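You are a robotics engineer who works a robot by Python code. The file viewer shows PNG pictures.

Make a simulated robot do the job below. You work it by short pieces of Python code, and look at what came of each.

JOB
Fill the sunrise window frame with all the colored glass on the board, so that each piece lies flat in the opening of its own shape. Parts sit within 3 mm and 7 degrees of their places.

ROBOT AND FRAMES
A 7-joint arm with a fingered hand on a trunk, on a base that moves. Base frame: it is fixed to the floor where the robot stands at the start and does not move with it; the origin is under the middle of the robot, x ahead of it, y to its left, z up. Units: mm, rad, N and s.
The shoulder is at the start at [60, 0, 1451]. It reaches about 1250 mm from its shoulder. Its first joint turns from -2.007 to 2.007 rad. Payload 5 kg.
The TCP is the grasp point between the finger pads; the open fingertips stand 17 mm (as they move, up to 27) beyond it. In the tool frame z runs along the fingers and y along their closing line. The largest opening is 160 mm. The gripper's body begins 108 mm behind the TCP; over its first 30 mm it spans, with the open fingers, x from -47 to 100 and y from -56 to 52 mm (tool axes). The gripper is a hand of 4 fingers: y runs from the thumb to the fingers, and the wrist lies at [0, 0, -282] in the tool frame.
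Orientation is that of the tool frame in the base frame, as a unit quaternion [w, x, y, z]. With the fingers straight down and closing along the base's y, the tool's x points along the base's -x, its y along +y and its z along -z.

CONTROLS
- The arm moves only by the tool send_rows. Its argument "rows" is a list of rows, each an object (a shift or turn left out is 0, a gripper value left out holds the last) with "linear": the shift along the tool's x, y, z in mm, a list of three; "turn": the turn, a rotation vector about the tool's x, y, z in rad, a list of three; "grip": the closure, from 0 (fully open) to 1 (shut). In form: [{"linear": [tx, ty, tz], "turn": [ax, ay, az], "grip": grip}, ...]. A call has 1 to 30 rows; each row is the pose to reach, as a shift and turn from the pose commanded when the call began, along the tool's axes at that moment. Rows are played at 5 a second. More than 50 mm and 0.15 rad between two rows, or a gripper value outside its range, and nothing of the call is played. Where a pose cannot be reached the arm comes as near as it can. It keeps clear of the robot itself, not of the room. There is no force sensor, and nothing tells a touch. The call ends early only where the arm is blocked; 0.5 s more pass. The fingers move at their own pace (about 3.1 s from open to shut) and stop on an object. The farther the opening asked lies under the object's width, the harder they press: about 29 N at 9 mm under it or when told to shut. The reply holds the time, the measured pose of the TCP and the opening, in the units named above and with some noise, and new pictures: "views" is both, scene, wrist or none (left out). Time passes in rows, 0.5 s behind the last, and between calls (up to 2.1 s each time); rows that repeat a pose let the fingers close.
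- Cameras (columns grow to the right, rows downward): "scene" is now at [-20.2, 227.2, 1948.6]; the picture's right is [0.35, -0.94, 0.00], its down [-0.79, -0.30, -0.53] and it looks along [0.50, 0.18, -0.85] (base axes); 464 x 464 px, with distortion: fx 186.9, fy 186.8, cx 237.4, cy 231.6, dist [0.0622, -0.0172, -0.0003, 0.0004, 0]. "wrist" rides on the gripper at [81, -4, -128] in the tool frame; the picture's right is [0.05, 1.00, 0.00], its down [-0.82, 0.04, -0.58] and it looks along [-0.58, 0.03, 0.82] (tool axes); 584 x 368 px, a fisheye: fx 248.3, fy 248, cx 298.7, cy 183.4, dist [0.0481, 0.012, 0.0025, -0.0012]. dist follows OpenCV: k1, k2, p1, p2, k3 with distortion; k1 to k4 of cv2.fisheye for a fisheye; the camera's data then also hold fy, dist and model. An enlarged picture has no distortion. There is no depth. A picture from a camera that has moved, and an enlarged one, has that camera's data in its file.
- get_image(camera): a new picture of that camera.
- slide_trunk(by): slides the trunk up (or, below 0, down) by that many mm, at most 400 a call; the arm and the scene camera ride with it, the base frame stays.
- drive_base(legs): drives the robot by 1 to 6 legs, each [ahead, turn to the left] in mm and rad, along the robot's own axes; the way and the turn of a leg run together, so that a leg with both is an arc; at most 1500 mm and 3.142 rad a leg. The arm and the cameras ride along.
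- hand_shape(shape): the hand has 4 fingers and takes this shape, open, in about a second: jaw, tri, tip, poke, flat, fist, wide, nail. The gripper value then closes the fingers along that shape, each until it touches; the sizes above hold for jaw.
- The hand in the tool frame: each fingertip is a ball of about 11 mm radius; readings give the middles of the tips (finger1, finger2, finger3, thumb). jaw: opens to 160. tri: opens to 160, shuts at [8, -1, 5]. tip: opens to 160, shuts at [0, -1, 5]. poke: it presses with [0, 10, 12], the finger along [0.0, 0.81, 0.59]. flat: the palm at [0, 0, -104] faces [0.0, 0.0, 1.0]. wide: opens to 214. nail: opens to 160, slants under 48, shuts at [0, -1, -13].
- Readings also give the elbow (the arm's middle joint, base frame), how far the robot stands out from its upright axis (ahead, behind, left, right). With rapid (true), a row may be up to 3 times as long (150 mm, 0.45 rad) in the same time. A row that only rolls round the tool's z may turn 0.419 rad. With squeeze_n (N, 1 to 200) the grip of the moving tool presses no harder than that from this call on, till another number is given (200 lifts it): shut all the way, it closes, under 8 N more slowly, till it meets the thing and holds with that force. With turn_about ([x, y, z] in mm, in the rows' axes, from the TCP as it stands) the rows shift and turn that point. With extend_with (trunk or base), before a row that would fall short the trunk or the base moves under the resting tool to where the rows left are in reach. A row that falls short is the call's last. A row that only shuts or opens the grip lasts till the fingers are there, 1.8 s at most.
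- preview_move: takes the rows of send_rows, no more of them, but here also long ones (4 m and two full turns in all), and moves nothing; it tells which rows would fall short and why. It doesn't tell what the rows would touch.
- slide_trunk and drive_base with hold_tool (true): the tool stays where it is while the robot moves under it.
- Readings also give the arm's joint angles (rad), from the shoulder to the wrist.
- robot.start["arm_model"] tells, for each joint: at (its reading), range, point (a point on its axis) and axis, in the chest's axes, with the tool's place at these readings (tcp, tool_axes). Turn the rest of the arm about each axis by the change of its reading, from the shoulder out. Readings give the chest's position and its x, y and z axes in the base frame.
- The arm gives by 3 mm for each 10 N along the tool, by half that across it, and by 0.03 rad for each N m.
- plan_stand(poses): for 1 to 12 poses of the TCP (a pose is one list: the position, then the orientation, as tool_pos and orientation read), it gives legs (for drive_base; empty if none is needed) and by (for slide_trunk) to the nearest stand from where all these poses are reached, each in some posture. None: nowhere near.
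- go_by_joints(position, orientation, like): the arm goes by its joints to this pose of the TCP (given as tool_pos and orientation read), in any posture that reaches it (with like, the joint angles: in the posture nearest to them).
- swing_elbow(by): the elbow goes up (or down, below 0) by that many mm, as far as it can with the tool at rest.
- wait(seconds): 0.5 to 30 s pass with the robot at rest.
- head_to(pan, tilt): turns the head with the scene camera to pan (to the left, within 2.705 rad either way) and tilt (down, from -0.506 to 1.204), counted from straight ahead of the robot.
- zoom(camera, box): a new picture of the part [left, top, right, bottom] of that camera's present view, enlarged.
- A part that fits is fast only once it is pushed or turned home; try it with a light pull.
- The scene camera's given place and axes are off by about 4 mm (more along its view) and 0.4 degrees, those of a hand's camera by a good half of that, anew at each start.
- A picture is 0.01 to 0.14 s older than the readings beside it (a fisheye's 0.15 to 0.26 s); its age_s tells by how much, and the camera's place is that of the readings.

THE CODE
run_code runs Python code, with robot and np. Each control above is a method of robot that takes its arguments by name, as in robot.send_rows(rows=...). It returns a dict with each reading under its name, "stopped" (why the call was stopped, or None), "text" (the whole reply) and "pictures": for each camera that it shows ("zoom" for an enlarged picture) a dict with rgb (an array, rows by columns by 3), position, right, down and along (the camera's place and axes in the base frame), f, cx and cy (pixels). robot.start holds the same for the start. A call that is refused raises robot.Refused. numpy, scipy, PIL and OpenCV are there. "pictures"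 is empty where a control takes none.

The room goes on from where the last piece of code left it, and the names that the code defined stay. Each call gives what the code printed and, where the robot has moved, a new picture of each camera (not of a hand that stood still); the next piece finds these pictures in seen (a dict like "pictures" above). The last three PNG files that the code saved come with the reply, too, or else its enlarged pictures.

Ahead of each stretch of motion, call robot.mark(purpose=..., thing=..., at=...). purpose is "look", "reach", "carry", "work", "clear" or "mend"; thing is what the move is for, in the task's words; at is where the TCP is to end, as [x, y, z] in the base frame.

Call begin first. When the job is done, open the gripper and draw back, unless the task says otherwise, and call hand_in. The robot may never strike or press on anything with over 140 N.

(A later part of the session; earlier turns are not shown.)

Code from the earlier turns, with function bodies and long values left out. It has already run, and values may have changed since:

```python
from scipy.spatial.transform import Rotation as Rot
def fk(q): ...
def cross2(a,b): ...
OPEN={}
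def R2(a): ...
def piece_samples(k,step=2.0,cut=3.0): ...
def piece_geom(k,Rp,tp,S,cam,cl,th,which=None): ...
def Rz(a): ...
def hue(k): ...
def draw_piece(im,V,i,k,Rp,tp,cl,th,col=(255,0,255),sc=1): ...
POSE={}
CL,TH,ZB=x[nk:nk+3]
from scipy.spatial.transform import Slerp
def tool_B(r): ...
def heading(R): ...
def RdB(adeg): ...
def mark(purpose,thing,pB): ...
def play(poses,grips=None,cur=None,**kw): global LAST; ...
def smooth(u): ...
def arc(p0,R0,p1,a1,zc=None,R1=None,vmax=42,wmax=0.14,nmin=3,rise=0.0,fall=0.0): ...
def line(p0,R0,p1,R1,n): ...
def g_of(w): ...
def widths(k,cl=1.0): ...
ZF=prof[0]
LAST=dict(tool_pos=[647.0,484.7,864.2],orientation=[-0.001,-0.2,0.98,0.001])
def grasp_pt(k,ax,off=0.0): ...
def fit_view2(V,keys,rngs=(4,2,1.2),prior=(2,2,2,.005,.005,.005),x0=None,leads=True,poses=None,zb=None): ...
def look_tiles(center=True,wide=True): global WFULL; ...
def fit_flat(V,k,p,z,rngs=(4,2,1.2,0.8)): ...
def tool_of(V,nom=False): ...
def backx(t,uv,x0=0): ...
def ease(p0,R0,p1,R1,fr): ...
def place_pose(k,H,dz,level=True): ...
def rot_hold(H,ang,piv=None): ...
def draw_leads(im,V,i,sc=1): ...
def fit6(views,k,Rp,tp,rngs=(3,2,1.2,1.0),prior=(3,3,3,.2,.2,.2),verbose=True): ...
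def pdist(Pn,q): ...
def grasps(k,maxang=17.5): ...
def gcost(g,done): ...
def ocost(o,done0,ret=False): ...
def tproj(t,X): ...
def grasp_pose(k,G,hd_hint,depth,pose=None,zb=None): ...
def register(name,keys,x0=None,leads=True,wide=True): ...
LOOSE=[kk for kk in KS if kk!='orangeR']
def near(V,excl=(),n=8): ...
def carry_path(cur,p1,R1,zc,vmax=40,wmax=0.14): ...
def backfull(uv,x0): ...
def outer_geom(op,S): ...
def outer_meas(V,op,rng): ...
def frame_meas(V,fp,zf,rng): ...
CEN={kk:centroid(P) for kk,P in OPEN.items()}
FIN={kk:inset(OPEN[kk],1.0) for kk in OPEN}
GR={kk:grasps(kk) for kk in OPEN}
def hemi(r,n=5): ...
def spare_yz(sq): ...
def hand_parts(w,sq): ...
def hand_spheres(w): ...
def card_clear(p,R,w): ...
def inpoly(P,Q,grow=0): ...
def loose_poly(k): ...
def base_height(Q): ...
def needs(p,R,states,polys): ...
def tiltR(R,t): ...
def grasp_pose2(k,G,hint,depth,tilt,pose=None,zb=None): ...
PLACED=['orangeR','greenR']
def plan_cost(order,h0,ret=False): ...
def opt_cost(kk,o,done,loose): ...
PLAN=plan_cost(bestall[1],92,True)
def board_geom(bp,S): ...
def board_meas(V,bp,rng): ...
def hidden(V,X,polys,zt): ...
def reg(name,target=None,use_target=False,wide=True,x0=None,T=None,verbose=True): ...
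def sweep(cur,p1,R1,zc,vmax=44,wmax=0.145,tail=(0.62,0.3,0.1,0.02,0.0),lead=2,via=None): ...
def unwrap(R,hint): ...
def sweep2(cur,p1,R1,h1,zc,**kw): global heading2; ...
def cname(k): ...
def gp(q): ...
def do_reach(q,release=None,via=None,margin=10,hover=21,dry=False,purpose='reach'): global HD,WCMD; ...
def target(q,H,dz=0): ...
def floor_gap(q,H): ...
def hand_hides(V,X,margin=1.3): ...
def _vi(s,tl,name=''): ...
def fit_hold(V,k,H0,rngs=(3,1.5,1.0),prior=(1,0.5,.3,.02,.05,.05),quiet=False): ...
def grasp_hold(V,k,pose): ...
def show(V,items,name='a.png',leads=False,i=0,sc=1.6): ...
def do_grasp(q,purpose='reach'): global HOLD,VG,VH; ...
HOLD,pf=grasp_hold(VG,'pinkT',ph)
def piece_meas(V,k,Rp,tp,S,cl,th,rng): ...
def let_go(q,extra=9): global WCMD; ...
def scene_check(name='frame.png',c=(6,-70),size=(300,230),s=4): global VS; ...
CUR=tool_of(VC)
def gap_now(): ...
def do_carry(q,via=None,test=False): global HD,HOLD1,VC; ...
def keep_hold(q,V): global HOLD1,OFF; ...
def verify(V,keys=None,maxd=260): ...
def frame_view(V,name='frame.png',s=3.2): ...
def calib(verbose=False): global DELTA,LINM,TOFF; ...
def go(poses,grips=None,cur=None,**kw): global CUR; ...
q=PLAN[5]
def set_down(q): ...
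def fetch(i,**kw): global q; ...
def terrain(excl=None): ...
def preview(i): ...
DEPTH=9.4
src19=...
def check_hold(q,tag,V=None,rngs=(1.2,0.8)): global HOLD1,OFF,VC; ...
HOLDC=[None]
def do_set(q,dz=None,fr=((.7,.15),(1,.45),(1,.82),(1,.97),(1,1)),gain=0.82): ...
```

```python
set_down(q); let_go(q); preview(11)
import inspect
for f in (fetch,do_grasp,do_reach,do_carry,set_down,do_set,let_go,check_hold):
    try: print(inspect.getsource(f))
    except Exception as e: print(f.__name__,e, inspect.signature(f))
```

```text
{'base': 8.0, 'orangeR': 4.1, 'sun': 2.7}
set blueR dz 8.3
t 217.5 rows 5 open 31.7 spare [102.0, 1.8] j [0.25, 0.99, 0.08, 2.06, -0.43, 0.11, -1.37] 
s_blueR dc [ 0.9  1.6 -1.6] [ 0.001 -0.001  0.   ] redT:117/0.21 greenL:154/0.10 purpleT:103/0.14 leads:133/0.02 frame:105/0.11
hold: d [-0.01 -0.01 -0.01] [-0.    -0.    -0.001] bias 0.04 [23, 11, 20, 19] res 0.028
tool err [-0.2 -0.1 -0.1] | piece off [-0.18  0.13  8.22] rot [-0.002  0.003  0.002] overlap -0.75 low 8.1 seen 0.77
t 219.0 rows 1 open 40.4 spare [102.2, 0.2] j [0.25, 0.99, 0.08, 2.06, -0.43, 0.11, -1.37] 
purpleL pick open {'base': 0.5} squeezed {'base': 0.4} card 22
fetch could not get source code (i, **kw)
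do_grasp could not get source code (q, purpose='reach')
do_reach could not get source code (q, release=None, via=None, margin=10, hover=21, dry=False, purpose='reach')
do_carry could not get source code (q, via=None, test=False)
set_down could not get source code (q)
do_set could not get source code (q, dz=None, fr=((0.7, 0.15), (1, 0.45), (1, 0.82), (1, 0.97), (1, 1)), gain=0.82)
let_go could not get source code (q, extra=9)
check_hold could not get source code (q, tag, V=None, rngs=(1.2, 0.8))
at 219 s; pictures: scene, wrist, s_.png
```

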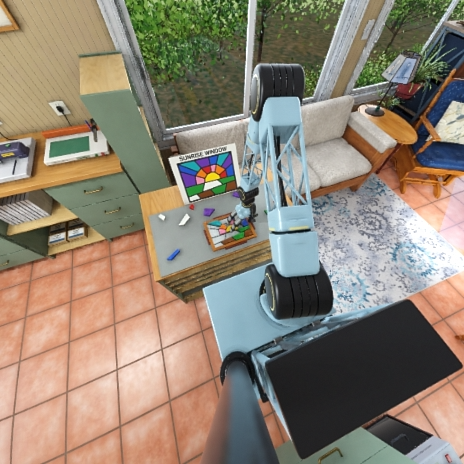

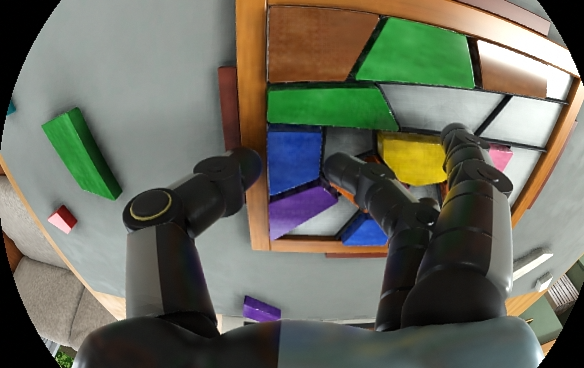

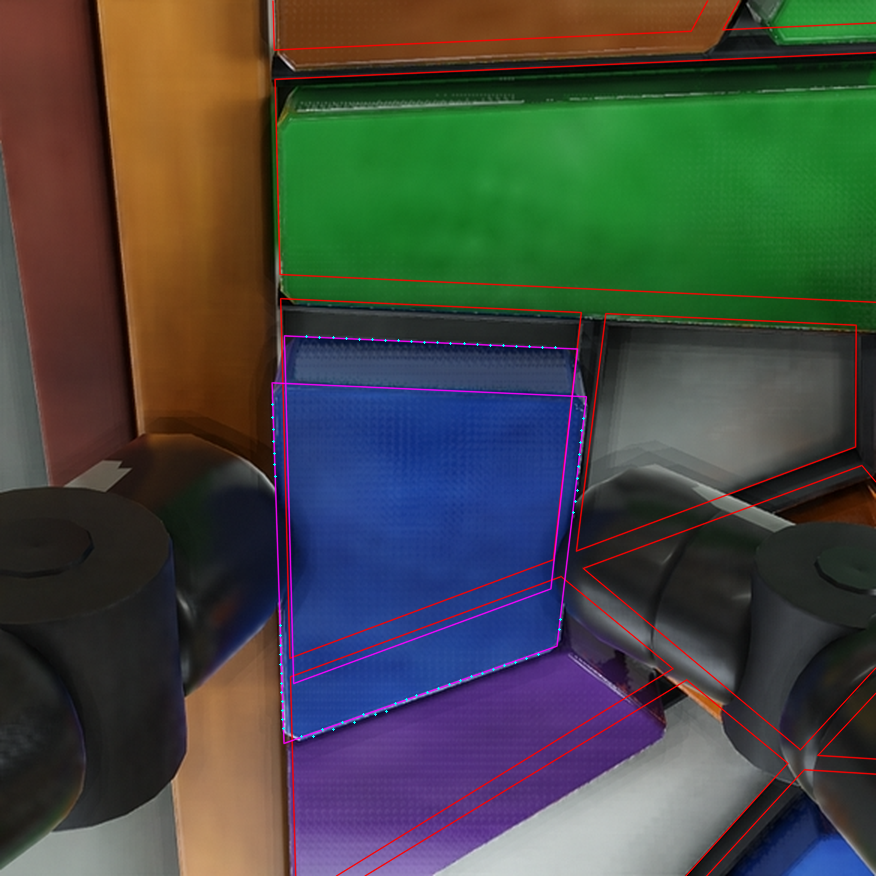

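```python
import dis
for i in range(11,20): print(i,{k:(np.round(v,1) if not isinstance(v,(str,dict,list)) else v) for k,v in PLAN[i].items()})
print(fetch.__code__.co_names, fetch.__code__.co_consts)
dis.dis(fetch)
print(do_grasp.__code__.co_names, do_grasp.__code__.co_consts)
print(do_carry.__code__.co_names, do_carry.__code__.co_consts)
print(DEPTH, LOOSE, PLACED)
```

```text
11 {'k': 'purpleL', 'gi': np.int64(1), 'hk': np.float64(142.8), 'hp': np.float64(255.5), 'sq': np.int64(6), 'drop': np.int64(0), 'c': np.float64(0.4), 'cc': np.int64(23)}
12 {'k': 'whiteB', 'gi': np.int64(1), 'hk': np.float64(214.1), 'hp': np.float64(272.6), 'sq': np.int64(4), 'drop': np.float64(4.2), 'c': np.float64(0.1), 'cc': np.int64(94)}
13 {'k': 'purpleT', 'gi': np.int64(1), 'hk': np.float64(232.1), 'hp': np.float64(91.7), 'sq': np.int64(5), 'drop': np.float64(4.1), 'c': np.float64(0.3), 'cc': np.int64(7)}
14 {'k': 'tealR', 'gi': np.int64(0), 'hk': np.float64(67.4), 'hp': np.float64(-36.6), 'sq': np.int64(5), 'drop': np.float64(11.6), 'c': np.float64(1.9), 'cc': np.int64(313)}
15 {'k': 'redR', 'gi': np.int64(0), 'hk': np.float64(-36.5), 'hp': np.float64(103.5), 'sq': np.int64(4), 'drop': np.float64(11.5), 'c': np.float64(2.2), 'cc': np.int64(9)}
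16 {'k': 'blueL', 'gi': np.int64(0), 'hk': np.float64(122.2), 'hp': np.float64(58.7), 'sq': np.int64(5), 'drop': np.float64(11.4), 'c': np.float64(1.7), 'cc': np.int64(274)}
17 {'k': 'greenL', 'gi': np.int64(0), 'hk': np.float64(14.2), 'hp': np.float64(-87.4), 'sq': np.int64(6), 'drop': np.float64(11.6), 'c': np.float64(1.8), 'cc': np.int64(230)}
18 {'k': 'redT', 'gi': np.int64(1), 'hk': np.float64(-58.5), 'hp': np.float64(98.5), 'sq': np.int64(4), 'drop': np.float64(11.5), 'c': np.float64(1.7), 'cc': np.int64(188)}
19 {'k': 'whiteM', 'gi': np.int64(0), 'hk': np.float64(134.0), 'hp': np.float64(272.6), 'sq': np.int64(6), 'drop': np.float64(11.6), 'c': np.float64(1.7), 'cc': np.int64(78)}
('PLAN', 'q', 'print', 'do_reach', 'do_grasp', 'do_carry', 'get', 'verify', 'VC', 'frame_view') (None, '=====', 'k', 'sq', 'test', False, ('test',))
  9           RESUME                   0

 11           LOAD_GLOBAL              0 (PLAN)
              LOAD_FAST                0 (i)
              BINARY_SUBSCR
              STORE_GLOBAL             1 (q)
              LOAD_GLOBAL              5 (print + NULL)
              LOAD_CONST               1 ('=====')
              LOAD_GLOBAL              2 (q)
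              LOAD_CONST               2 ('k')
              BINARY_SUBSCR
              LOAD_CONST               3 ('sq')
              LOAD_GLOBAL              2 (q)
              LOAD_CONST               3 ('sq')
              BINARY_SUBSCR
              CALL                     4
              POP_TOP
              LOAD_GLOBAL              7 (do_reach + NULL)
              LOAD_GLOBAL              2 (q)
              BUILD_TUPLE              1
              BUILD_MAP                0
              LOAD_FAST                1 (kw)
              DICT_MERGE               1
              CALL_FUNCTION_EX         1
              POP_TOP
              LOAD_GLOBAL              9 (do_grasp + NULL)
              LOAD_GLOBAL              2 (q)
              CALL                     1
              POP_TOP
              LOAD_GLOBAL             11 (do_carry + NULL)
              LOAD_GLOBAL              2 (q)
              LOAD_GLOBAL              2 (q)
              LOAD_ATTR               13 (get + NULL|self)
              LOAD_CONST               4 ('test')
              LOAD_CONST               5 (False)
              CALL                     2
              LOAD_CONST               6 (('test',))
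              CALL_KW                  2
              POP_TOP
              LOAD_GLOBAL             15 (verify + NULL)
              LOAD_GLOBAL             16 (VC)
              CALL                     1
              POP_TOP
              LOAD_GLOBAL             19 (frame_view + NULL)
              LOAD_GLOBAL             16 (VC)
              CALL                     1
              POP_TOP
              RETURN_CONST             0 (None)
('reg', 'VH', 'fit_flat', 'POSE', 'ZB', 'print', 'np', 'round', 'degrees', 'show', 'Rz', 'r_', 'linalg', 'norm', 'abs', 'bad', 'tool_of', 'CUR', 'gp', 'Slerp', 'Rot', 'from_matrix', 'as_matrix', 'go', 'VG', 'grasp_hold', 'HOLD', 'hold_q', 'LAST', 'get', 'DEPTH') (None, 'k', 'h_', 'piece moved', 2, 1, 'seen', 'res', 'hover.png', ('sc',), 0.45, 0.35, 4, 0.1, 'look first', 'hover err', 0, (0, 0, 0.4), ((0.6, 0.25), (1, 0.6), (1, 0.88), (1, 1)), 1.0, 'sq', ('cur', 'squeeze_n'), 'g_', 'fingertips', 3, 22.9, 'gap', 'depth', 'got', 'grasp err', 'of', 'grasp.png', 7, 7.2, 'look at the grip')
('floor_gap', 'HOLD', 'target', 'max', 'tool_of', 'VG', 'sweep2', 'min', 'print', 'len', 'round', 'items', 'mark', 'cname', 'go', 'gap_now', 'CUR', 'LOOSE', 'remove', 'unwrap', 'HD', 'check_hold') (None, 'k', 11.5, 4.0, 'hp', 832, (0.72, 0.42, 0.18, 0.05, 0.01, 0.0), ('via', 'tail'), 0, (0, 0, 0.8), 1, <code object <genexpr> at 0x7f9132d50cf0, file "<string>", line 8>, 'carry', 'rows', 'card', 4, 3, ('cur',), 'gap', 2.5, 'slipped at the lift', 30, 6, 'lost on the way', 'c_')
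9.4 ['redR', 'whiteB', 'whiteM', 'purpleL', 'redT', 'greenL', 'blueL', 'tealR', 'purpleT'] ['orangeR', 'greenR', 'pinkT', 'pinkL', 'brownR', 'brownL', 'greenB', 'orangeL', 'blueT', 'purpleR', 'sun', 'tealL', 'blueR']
at 219 s; pictures: none, as the robot has not moved
```

```python
PLAN[11]['test']=True; PLAN[11]['depth']=9.8
fetch(11)
```

```text
===== purpleL sq 6
reach purpleL rows 14 hd 143 w 64.0 card 21.5 {'base': 0.9}
t 222.6 rows 14 open 63.2 spare [123.0, -13.1] j [-0.1, 1.07, 0.05, 1.64, -0.03, 0.42, -0.79] 
h_purpleL dc [ 0.6  1.9 -0.4] [-0.003  0.002  0.001] redR:98/0.10 leads:165/0.02 frame:18/0.02
piece moved [-0.4  0.2] -0.1 seen 1.0 res 0.06
hover err [-0.3  0.5  0.4]
t 225.4 rows 6 open 48.1 spare [104.8, -0.4] j [-0.11, 1.11, 0.04, 1.62, -0.03, 0.4, -0.77] 
g_purpleL dc [0.1 0.4 0.1] [ 0.    -0.001 -0.   ] redR:58/0.02 leads:137/0.02 frame:15/0.07
hold: d [-0.12 -0.19 -0.  ] [-0.     0.002  0.   ] bias -0.0 [45, 20, 24, 27] res 0.045
grasp err [ 0.3 -0.7 -0.2] depth 10.0 gap 49.6 of 54.0 piece moved [ 0.2 -0. ] -0.0 seen 0.82 res 0.05
carry purpleL rows 23 card 21.4 {'base': 2.1}
t 226.5 rows 3 open 48.0 spare [95.6, 3.8] j [-0.11, 1.09, 0.04, 1.63, -0.03, 0.41, -0.77] 
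t 230.6 rows 20 open 48.3 spare [95.6, 3.8] j [-0.06, 0.98, 0.16, 2.06, -0.9, 0.15, -1.85] 
c_purpleL dc [-1.  -0.5  0.1] [ 0.001  0.001 -0.   ] redR:79/0.14 blueL:82/0.07 leads:73/0.03 frame:78/0.07
hold: d [-0.1  -0.2  -0.01] [-0.007  0.011 -0.002] bias 0.05 [45, 22, 24, 27] res 0.025
tool err [-0.1 -1.3 -0.7] | piece off [ 1.000e-02 -9.800e-01  1.086e+01] rot [ 0.004 -0.015 -0.001] overlap 0.0 low 10.4 seen 0.84
seated: pinkT(1.4,0.7,-0.1|0.02,35) pinkL(0.3,-0.4,0.3|0.42,130) brownL(-0.6,-0.3,0.1|0.05,14) greenB(0.3,0.1,-0.5|0.01,16) orangeL(0.3,0.9,-0.6|0.07,82) blueT(-0.0,-0.2,-0.1|0.01,32) sun(-0.7,0.8,1.2|0.08,57) tealL(-0.3,0.6,0.5|0.05,46)
at 231 s; pictures: scene, wrist, grasp.png, c_.png, frame.png
```

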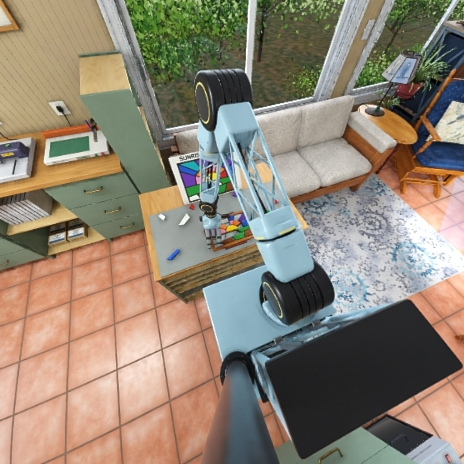

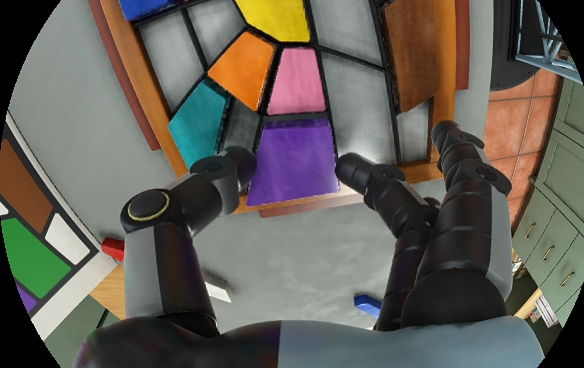

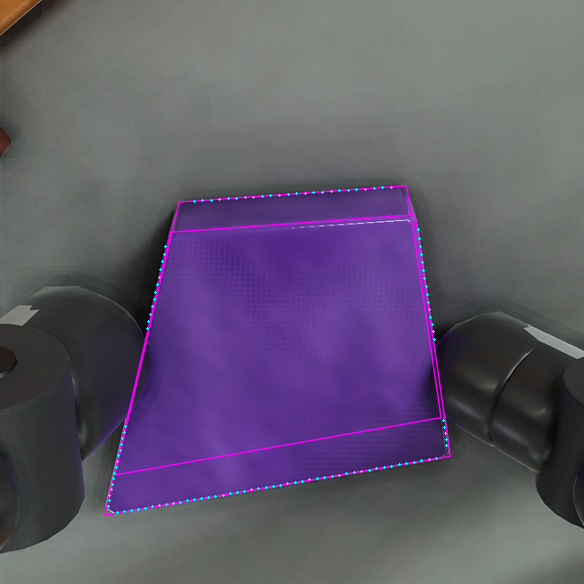

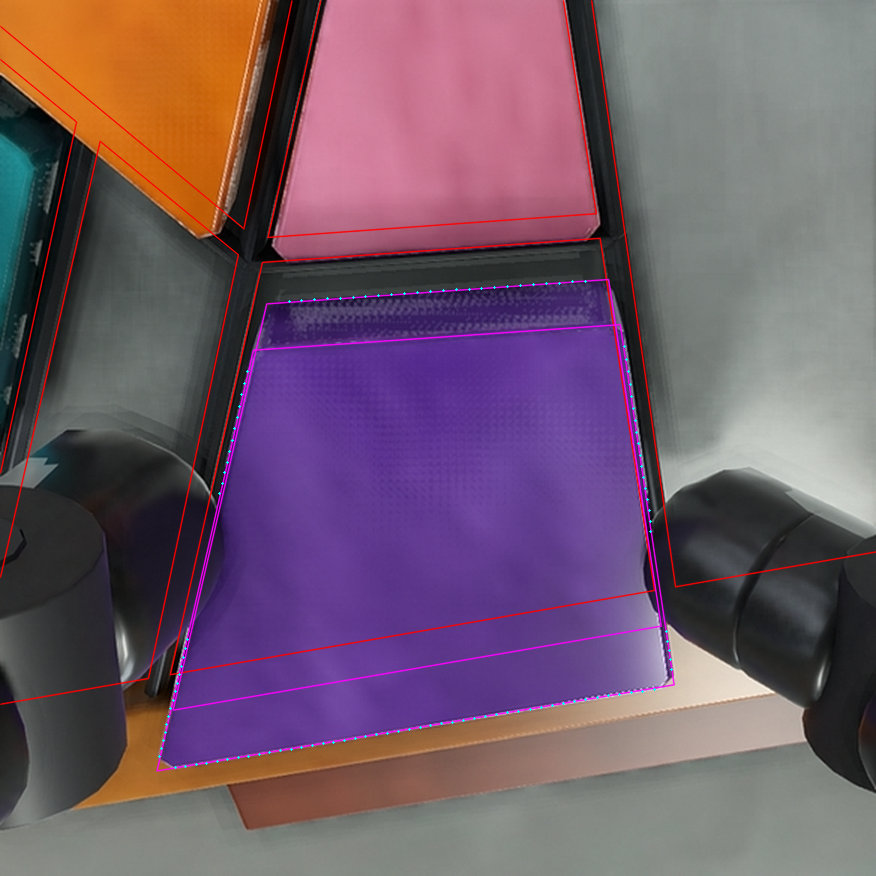

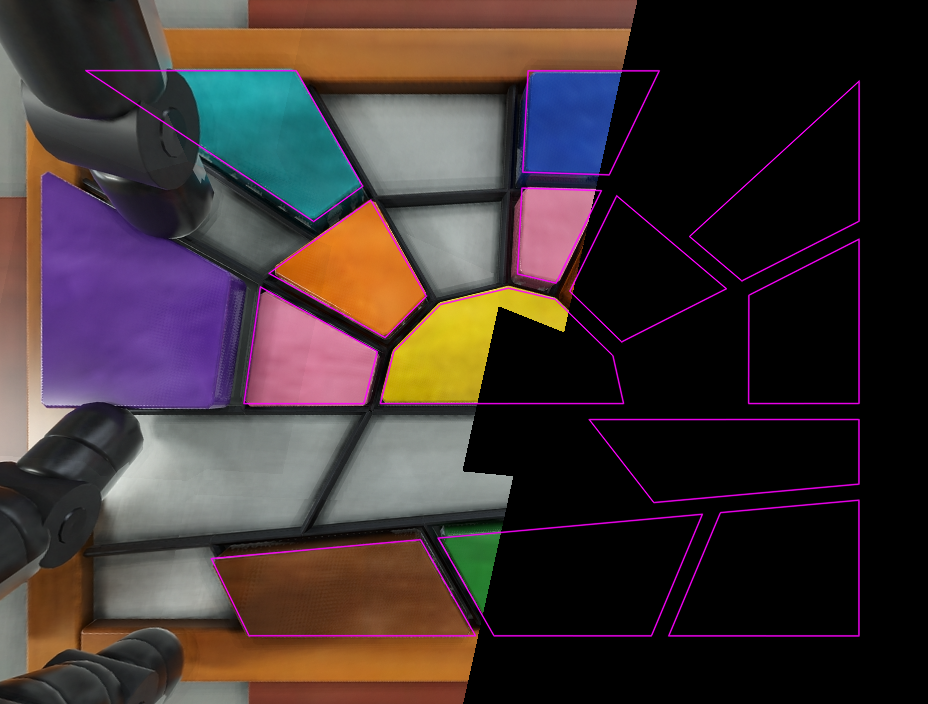

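```python
set_down(q); let_go(q); preview(12)
print(POSE['whiteB'], FIN['whiteB'], CEN['whiteB'], GR['whiteB'])
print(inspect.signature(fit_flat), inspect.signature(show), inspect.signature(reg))
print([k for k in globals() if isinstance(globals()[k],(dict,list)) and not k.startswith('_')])
```

```text
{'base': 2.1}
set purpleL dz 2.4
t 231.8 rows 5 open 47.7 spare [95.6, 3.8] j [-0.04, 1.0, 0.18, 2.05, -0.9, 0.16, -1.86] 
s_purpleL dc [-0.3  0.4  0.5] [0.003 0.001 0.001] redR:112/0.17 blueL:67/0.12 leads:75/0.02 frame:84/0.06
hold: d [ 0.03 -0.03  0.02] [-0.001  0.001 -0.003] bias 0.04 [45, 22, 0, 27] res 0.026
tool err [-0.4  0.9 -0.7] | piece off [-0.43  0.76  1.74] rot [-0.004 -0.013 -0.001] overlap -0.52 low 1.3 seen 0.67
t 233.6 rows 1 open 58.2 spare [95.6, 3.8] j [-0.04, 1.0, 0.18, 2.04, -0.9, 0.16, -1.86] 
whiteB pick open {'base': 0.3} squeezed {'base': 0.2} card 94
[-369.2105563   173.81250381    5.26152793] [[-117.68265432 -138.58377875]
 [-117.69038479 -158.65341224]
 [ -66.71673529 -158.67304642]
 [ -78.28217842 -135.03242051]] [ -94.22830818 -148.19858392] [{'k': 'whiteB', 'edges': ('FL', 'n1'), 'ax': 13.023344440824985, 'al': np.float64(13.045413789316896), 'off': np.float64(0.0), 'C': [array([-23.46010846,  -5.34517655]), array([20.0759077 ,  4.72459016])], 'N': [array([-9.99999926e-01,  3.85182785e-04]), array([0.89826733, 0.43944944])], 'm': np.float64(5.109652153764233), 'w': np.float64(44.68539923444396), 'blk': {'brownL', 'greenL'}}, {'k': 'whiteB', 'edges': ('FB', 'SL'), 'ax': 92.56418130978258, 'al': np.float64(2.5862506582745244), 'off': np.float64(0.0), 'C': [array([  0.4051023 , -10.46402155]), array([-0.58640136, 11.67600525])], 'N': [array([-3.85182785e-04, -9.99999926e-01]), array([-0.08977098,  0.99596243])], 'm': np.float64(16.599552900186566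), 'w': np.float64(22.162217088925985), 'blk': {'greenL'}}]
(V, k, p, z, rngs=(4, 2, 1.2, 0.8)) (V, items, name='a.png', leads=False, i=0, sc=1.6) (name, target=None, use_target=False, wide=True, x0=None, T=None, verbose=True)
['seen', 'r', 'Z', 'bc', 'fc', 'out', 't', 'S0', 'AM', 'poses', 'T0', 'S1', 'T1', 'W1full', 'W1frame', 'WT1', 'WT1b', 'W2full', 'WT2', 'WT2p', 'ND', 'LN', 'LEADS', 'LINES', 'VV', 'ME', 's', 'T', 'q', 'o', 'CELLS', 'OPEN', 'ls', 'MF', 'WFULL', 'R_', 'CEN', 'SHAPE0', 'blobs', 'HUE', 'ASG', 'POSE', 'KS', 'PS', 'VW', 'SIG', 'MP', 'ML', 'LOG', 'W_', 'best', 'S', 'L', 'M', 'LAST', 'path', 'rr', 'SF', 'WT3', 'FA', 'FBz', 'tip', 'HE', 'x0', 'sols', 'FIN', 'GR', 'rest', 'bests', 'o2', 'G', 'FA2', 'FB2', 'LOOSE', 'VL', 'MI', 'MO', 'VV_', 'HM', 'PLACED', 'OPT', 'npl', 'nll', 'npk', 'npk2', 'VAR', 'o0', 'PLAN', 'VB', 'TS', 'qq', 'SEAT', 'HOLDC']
at 234 s; pictures: scene, wrist, s_.png
```

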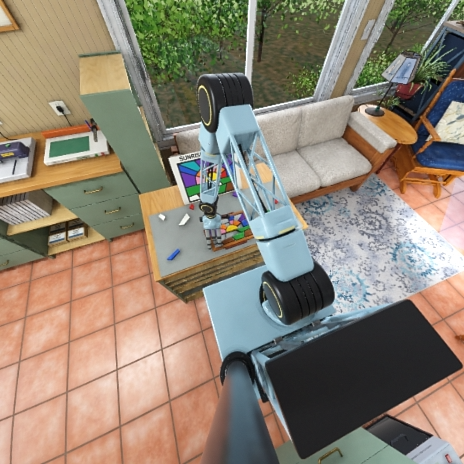

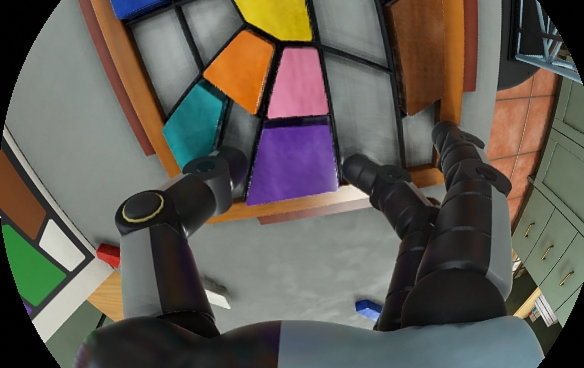

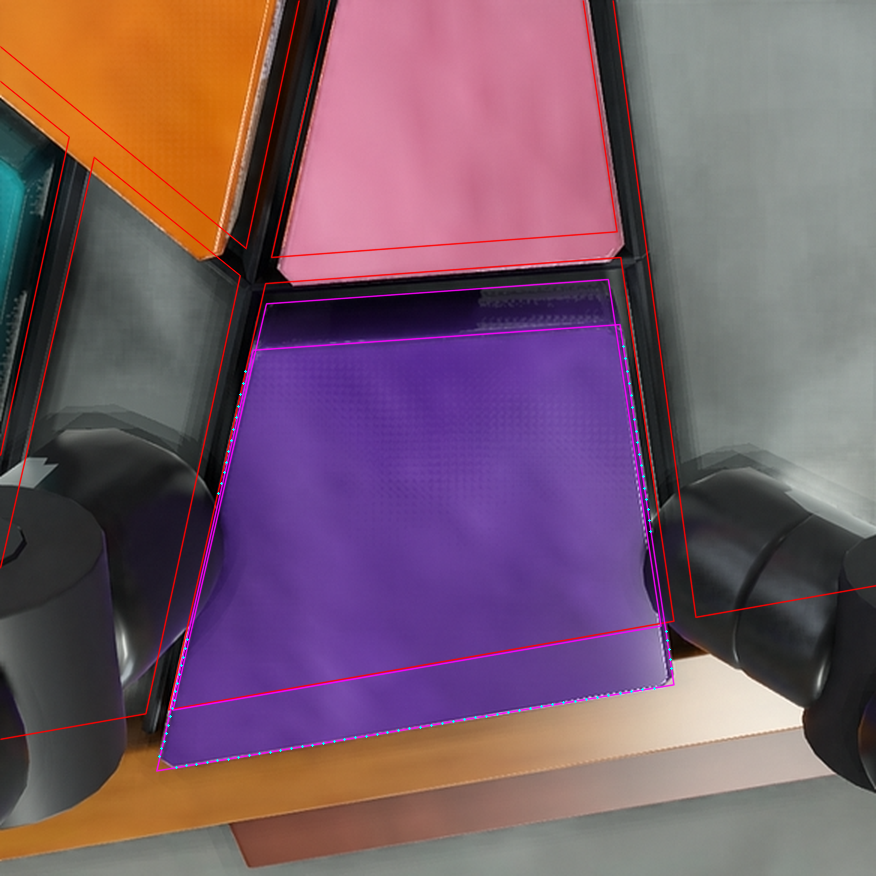

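```python
POSE['whiteB']=POSE['whiteB']+np.array([2.,-4.,0])
q=PLAN[12]
do_reach(q)
VH=reg('h_whiteB')
res=fit_flat(VH,'whiteB',POSE['whiteB'],ZB)
print(type(res), [ (np.shape(x) if hasattr(x,'shape') else type(x)) for x in res])
print(res[0], POSE['whiteB'])
dis.dis(do_grasp)
```

```text
E_FAST_LOAD_FAST    68 (pf, pf)
                LOAD_GLOBAL              6 (POSE)
                LOAD_FAST                2 (k)
                BINARY_SUBSCR
                BINARY_OP               10 (-)
                STORE_FAST_LOAD_FAST   115 (d, V)
                LOAD_ATTR               54 (hold_q)
                UNPACK_SEQUENCE          3
                STORE_FAST_STORE_FAST   86 (fr, e)
                STORE_FAST              18 (_)

  38            LOAD_GLOBAL             56 (LAST)
                LOAD_CONST              23 ('fingertips')
                BINARY_SUBSCR
                STORE_FAST              19 (tips)
                LOAD_FAST               19 (tips)
                LOAD_CONST               5 (1)
                BINARY_SUBSCR
                LOAD_CONST               5 (1)
                BINARY_SUBSCR
                LOAD_FAST               19 (tips)
                LOAD_CONST              24 (3)
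                BINARY_SUBSCR
                LOAD_CONST               5 (1)
                BINARY_SUBSCR
                BINARY_OP               10 (-)
                LOAD_CONST              25 (22.9)
                BINARY_OP               10 (-)
                STORE_FAST              20 (gap)
                LOAD_FAST               20 (gap)
                LOAD_FAST                0 (q)
                LOAD_CONST              26 ('gap')
                STORE_SUBSCR
                LOAD_FAST                0 (q)
                LOAD_ATTR               59 (get + NULL|self)
                LOAD_CONST              27 ('depth')
                LOAD_GLOBAL             60 (DEPTH)
                CALL                     2
                LOAD_FAST               16 (pt)
                LOAD_FAST                9 (pG)
                BINARY_OP               10 (-)
                LOAD_CONST               4 (2)
                BINARY_SUBSCR
                BINARY_OP               10 (-)
                LOAD_FAST                0 (q)
                LOAD_CONST              28 ('got')
                STORE_SUBSCR

  39            LOAD_GLOBAL             11 (print + NULL)
                LOAD_CONST              29 ('grasp err')
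                LOAD_GLOBAL             12 (np)
                LOAD_ATTR               15 (round + NULL|self)
                LOAD_FAST               16 (pt)
                LOAD_FAST                9 (pG)
                BINARY_OP               10 (-)
                LOAD_CONST               5 (1)
                CALL                     2
                LOAD_CONST              27 ('depth')
                LOAD_GLOBAL             15 (round + NULL)
                LOAD_FAST                0 (q)
                LOAD_CONST              28 ('got')
                BINARY_SUBSCR
                LOAD_CONST               5 (1)
                CALL                     2
                LOAD_CONST              26 ('gap')
                LOAD_GLOBAL             15 (round + NULL)
                LOAD_FAST               20 (gap)
                LOAD_CONST               5 (1)
                CALL                     2
                LOAD_CONST              30 ('of')
                LOAD_GLOBAL             15 (round + NULL)
                LOAD_FAST               12 (wo)
                LOAD_CONST               5 (1)
                CALL                     2
                LOAD_CONST               3 ('piece moved')
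                LOAD_GLOBAL             12 (np)
                LOAD_ATTR               15 (round + NULL|self)
                LOAD_FAST                7 (d)
                LOAD_CONST               0 (None)
                LOAD_CONST               4 (2)
                BINARY_SLICE
                LOAD_CONST               5 (1)
                CALL                     2
                LOAD_GLOBAL             15 (round + NULL)
                LOAD_GLOBAL             12 (np)
                LOAD_ATTR               17 (degrees + NULL|self)
                LOAD_FAST                7 (d)
                LOAD_CONST               4 (2)
                BINARY_SUBSCR
                CALL                     1
                LOAD_CONST               5 (1)
                CALL                     2
                LOAD_CONST               6 ('seen')
                LOAD_GLOBAL             15 (round + NULL)
                LOAD_FAST                5 (fr)
                LOAD_CONST               4 (2)
                CALL                     2
                LOAD_CONST               7 ('res')
                LOAD_GLOBAL             15 (round + NULL)
                LOAD_FAST                6 (e)
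                LOAD_CONST               4 (2)
                CALL                     2
                CALL                    15
                POP_TOP

  40            LOAD_FAST                4 (pf)
                LOAD_GLOBAL              6 (POSE)
                LOAD_FAST                2 (k)
                STORE_SUBSCR
                LOAD_GLOBAL             19 (show + NULL)
                LOAD_FAST_LOAD_FAST     50 (V, k)
                LOAD_FAST               17 (Rt)
                LOAD_GLOBAL             52 (HOLD)
                LOAD_CONST              16 (0)
                BINARY_SUBSCR
                BINARY_OP                4 (@)
                LOAD_FAST               16 (pt)
                LOAD_FAST               17 (Rt)
                LOAD_GLOBAL             52 (HOLD)
                LOAD_CONST               5 (1)
                BINARY_SUBSCR
                BINARY_OP                4 (@)
                BINARY_OP                0 (+)
                BUILD_TUPLE              3
                BUILD_LIST               1
                LOAD_CONST              31 ('grasp.png')
                LOAD_CONST               5 (1)
                LOAD_CONST               9 (('sc',))
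                CALL_KW                  4
                POP_TOP

  41            LOAD_FAST               12 (wo)
                LOAD_CONST              32 (7)
                BINARY_OP               10 (-)
                LOAD_FAST               20 (gap)
                SWAP                     2
                COPY                     2
                COMPARE_OP              18 (bool(<))
                POP_JUMP_IF_FALSE        9 (to L7)
                LOAD_FAST               12 (wo)
                LOAD_CONST               4 (2)
                BINARY_OP                0 (+)
                COMPARE_OP              18 (bool(<))
                POP_JUMP_IF_FALSE       30 (to L9)
                JUMP_FORWARD             8 (to L8)
        L7:     POP_TOP
                LOAD_ASSERTION_ERROR
                LOAD_CONST              34 ('look at the grip')
                CALL                     0
                RAISE_VARARGS            1
        L8:     LOAD_FAST                5 (fr)
                LOAD_CONST              11 (0.35)
                COMPARE_OP             148 (bool(>))
                POP_JUMP_IF_FALSE       15 (to L9)
                LOAD_FAST                6 (e)
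                LOAD_CONST              11 (0.35)
                COMPARE_OP              18 (bool(<))
                POP_JUMP_IF_FALSE        9 (to L9)
                LOAD_FAST                0 (q)
                LOAD_CONST              28 ('got')
                BINARY_SUBSCR
                LOAD_CONST              33 (7.2)
                COMPARE_OP             148 (bool(>))
                POP_JUMP_IF_TRUE         7 (to L10)
        L9:     LOAD_ASSERTION_ERROR
                LOAD_CONST              34 ('look at the grip')
                CALL                     0
                RAISE_VARARGS            1
       L10:     RETURN_CONST             0 (None)

  --   L11:     SWAP                     2
                POP_TOP

  35            SWAP                     3
                STORE_FAST              14 (fz)
                STORE_FAST              13 (f)
                RERAISE                  0
ExceptionTable:
  L3 to L6 -> L11 [3]
at 237 s; pictures: scene, wrist, 862_zoom.png, 863_zoom.png, 864_zoom.png
```

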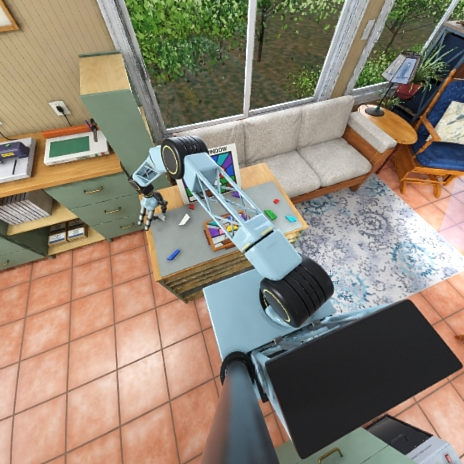

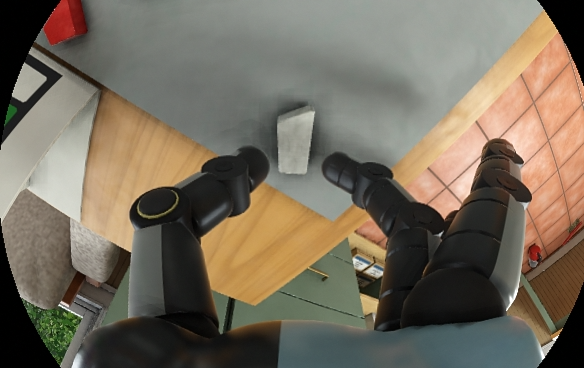

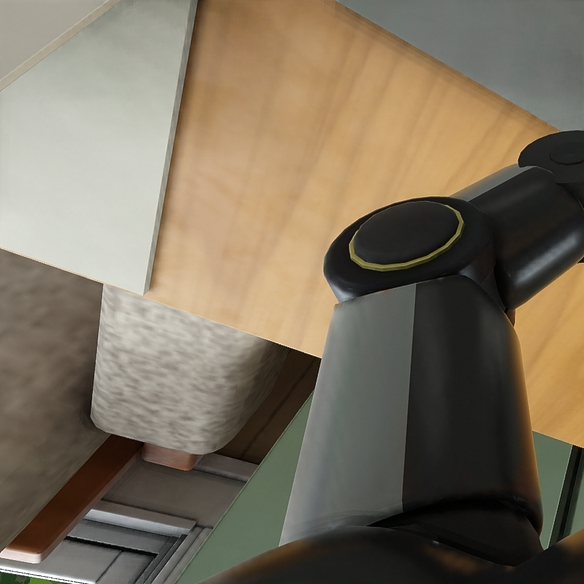

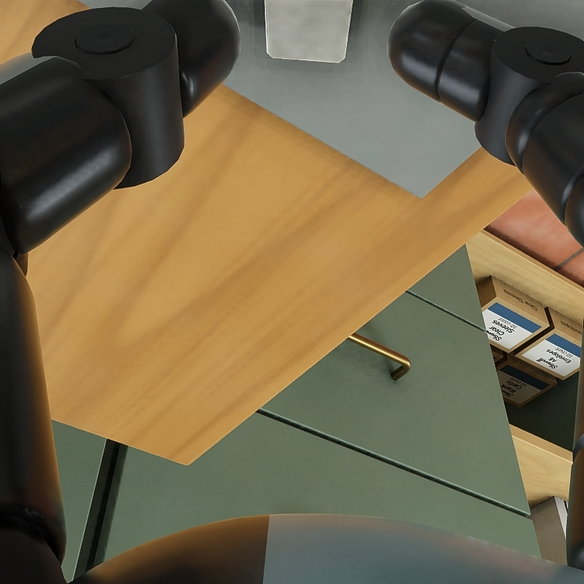

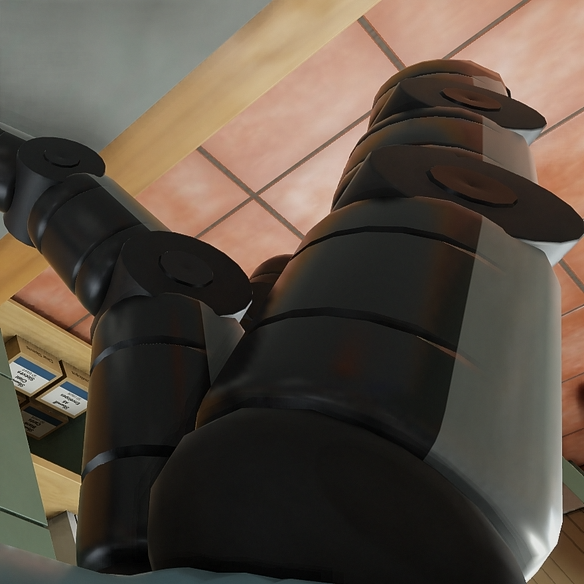

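```python
print(res, POSE['whiteB'], VH.bad, vars(VH).keys())
pf=res[0]
show(VH,[('whiteB',Rz(pf[2]),np.r_[pf[:2],ZB])],'hover.png',sc=1.6)
print(tool_of(VH)[1], CUR[1])
```

```text
(array([-365.31771387,  168.01131796,    5.27119308]), 1.0, 0.08081565875349916) [-367.2105563   169.81250381    5.26152793] [] dict_keys(['tiles', 'name', 'R0', 'p0', 'R', 'p', 'f32', 'tips', 'q', 'bad'])
[[ 0.57160461 -0.82042837 -0.0128634 ]
 [-0.82044496 -0.57125105 -0.02328749]
 [ 0.01175749  0.02386495 -0.99964605]] [[ 5.60922699e-01 -8.27808576e-01 -9.93417975e-03]
 [-8.27868181e-01 -5.60882313e-01 -6.73091084e-03]
 [-3.28800121e-20  1.19997120e-02 -9.99928001e-01]]
at 237 s; pictures: hover.png
```

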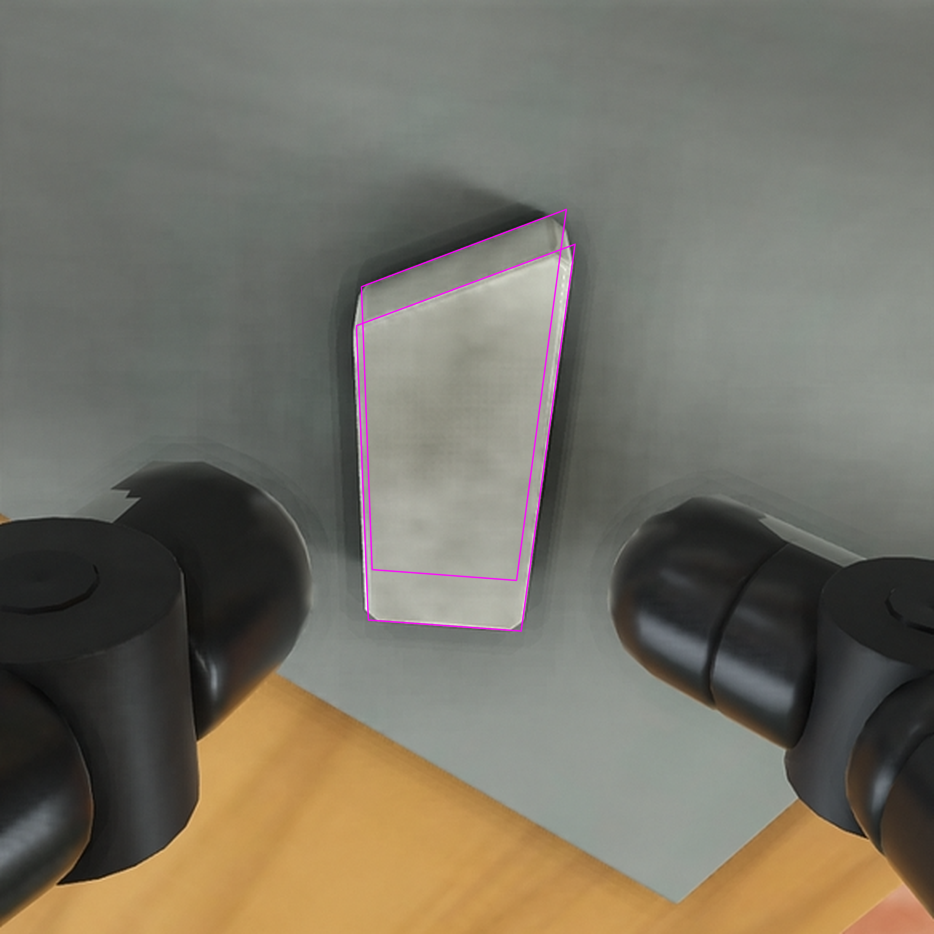

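```python
VH=reg('h_whiteB')
pt,Rt=tool_of(VH); print(pt,CUR[0]); print(Rot.from_matrix(Rt@CUR[1].T).as_rotvec())
print(VH.p-VH.p0, Rot.from_matrix(VH.R@VH.R0.T).as_rotvec())
print(fit_flat(VH,'whiteB',POSE['whiteB'],ZB))
for dz in (-2,-1,0,1,2): print(dz,fit_flat(VH,'whiteB',pf,ZB+dz))
print(LAST['tool_pos'] if 'tool_pos' in LAST else LAST.keys())
```

```text
h_whiteB dc [-0.   2.6 -0.3] [-0.009  0.002  0.009] redR:57/0.08 board:38/0.11
[-369.30858503  169.9798312   815.84379854] [-367.97574384  168.16855431  817.96645679]
[-0.01641276  0.00311196  0.01293478]
[-0.69202243  2.73422105 -1.74872125] [-0.00641478 -0.01122754  0.00348479]
(array([-365.31744824,  168.01195979,    5.27120815]), 1.0, 0.08043254514904419)
-2 (array([-365.8741674 ,  168.38187064,    5.27301626]), 1.0, 0.0714347236284798)
-1 (array([-365.64233022,  168.28221551,    5.27325676]), 1.0, 0.11881954275837359)
0 (array([-365.3174506 ,  168.01200026,    5.27120945]), 1.0, 0.08045129110782234)
1 (array([-364.98800329,  167.75987899,    5.26846954]), 1.0, 0.1414039078703384)
2 (array([-364.78083338,  167.59807958,    5.27073736]), 1.0, 0.08203617336821978)
[653.2, 965.9, 818.4]
at 237 s; pictures: 871_zoom.png, 872_zoom.png, 873_zoom.png
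```

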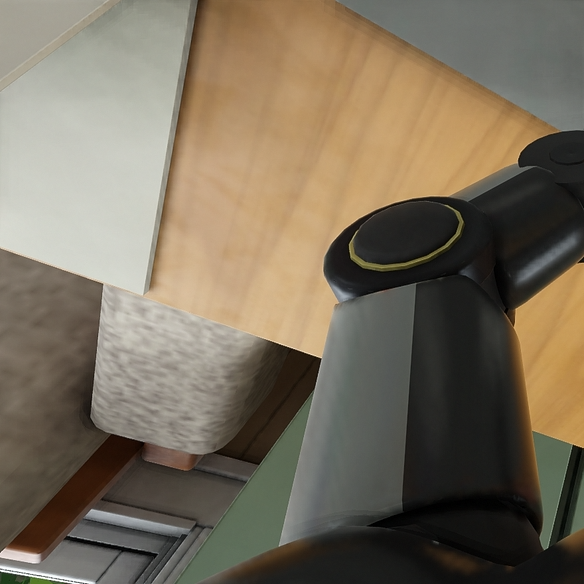

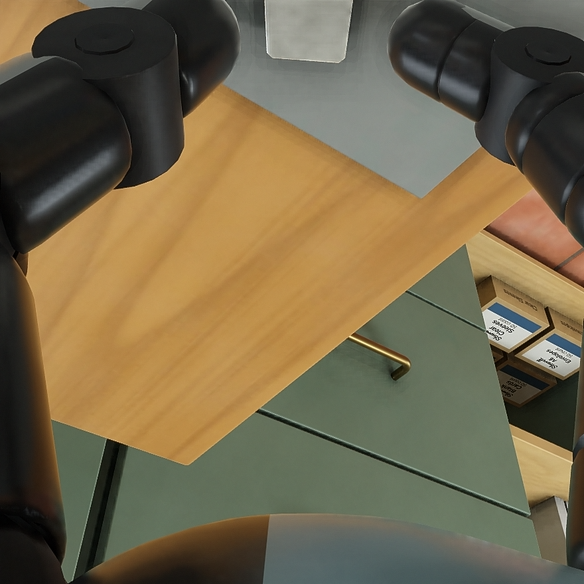

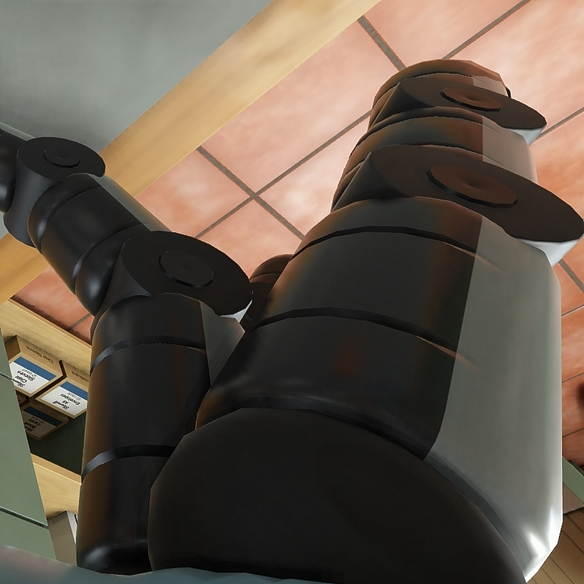

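```python
POSE['whiteB']=pf.copy()
do_grasp(q); do_carry(q); verify(VC); frame_view(VC)
```

```text
h_whiteB dc [-0.   2.6 -0.3] [-0.009  0.002  0.009] redR:57/0.08 board:38/0.11
piece moved [-0.  0.] -0.0 seen 1.0 res 0.08
hover err [-1.3  1.8 -2.1]
t 240.4 rows 6 open 17.1 spare [104.9, -1.5] j [-0.29, 1.32, 0.34, 1.12, -0.45, 0.76, -1.48] 
g_whiteB dc [ 0.2  0.7 -0.5] [-0.003 -0.     0.003] redR:35/0.08 board:33/0.08
hold: d [0.14 0.21 0.01] [-0.001  0.003  0.004] bias 0.17 [20, 40, 28, 20] res 0.08
grasp err [ 0.5 -0.8  0.6] depth 8.8 gap 17.6 of 22.1 piece moved [-0.1 -0.3] -0.2 seen 0.72 res 0.08
carry whiteB rows 19 card 98.0 {'base': 5.3}
t 244.4 rows 19 open 17.0 spare [104.9, -1.5] j [-0.39, 0.95, -0.14, 2.26, -1.04, -0.15, -1.85] 
c_whiteB dc [ 0.1 -0.  -0.4] [0.003 0.002 0.   ] blueL:98/0.11 leads:135/0.02 frame:78/0.06 board:39/0.57
hold: d [ 0.09 -0.57 -0.07] [ 0.019 -0.052  0.025] bias 0.17 [13, 43, 28, 19] res 0.098
tool err [-2.7 -3.2  0.1] | piece off [-3.06 -2.32 11.68] rot [ 0.031  0.04  -0.032] overlap 2.37 low 10.3 seen 0.69
seated: pinkL(-0.0,1.0,0.4|0.05,67) brownL(-0.1,0.1,0.2|0.10,76) orangeL(0.2,1.2,-0.3|0.11,82) sun(-0.5,0.8,0.3|0.03,30) tealL(-0.1,1.4,0.2|0.02,68) purpleL(-1.3,0.9,0.1|0.02,82)
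at 244 s; pictures: scene, wrist, grasp.png, c_.png, frame.png
```

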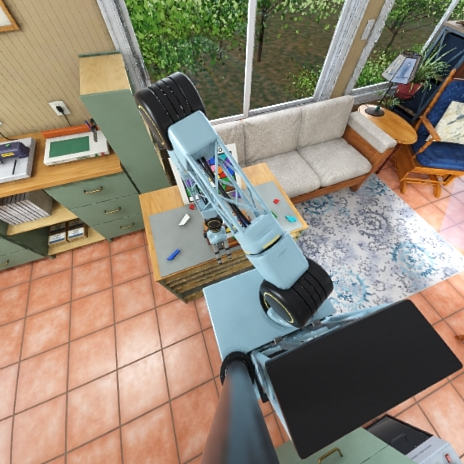

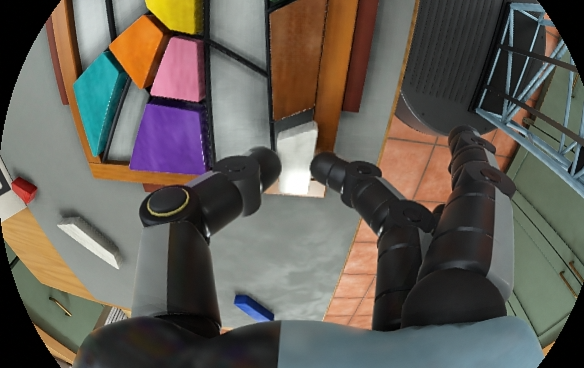

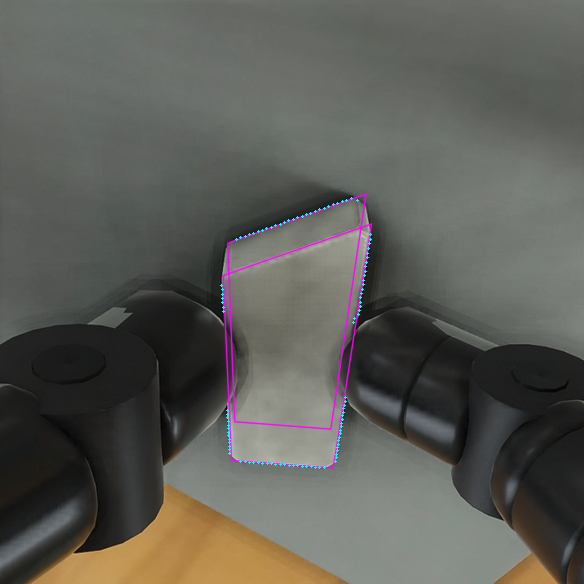

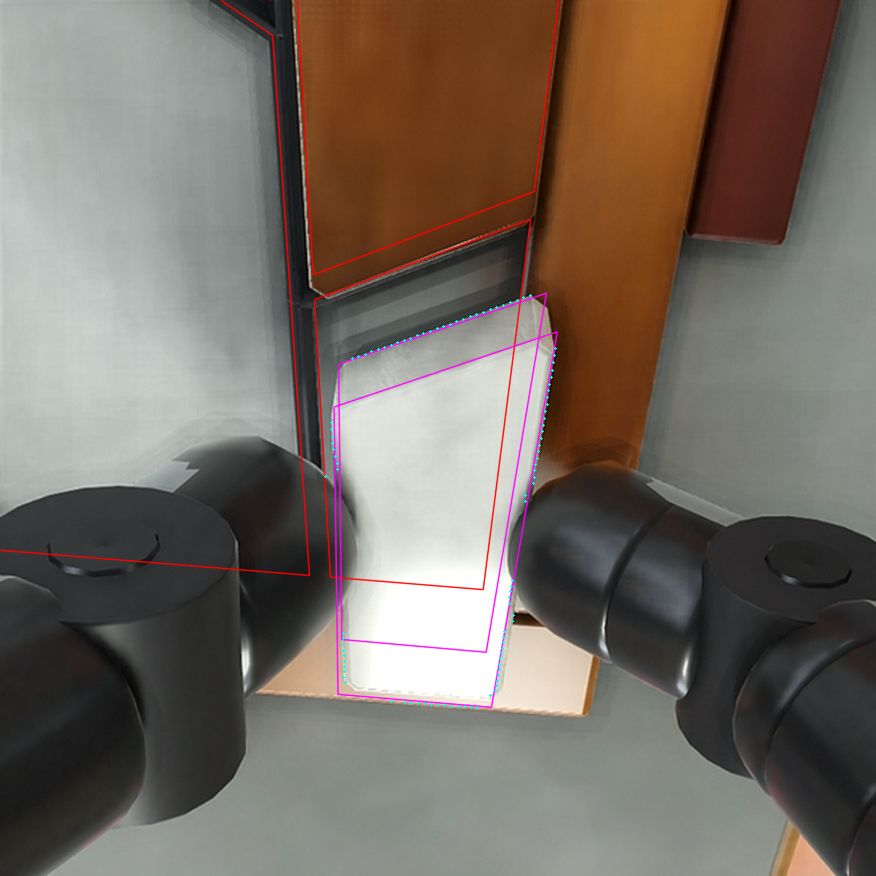

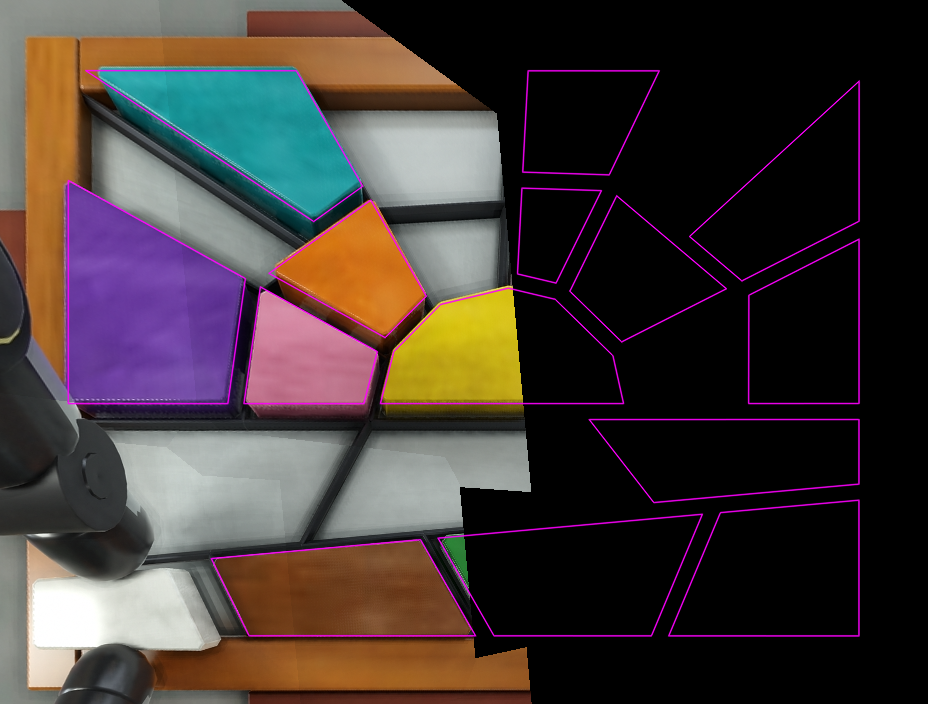

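```python
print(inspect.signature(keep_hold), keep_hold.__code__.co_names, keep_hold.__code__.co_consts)
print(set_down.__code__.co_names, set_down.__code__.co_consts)
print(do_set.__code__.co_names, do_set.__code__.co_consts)
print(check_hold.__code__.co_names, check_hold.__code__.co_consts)
keep_hold(q,VC); HOLDC[0]=HOLD
```

```text
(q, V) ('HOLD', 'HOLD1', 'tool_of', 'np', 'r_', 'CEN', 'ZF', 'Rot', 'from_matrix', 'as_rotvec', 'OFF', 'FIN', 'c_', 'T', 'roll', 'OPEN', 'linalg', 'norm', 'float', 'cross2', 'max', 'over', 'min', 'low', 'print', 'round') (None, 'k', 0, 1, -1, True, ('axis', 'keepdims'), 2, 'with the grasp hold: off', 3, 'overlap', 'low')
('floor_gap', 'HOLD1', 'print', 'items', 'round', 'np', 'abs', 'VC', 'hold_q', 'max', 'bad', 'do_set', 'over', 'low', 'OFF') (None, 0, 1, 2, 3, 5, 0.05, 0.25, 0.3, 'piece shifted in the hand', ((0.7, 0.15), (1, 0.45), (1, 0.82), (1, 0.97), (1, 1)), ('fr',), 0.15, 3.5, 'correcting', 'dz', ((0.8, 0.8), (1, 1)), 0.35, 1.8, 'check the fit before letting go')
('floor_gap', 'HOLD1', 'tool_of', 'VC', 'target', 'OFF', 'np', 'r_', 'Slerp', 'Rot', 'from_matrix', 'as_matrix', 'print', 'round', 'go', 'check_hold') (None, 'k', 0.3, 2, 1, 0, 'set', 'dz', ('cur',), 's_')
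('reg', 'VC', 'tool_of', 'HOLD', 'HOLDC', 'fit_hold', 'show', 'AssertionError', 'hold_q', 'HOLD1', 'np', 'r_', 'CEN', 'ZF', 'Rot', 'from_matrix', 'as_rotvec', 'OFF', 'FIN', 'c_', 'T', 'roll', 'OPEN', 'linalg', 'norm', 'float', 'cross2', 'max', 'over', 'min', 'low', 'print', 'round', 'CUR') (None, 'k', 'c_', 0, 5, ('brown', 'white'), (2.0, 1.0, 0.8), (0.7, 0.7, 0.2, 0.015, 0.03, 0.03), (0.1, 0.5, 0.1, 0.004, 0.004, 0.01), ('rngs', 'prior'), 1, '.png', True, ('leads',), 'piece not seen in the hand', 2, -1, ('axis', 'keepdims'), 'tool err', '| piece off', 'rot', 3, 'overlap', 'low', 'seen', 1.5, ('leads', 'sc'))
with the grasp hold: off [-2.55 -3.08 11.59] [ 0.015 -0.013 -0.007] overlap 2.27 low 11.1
at 244 s; pictures: none, as the robot has not moved
```

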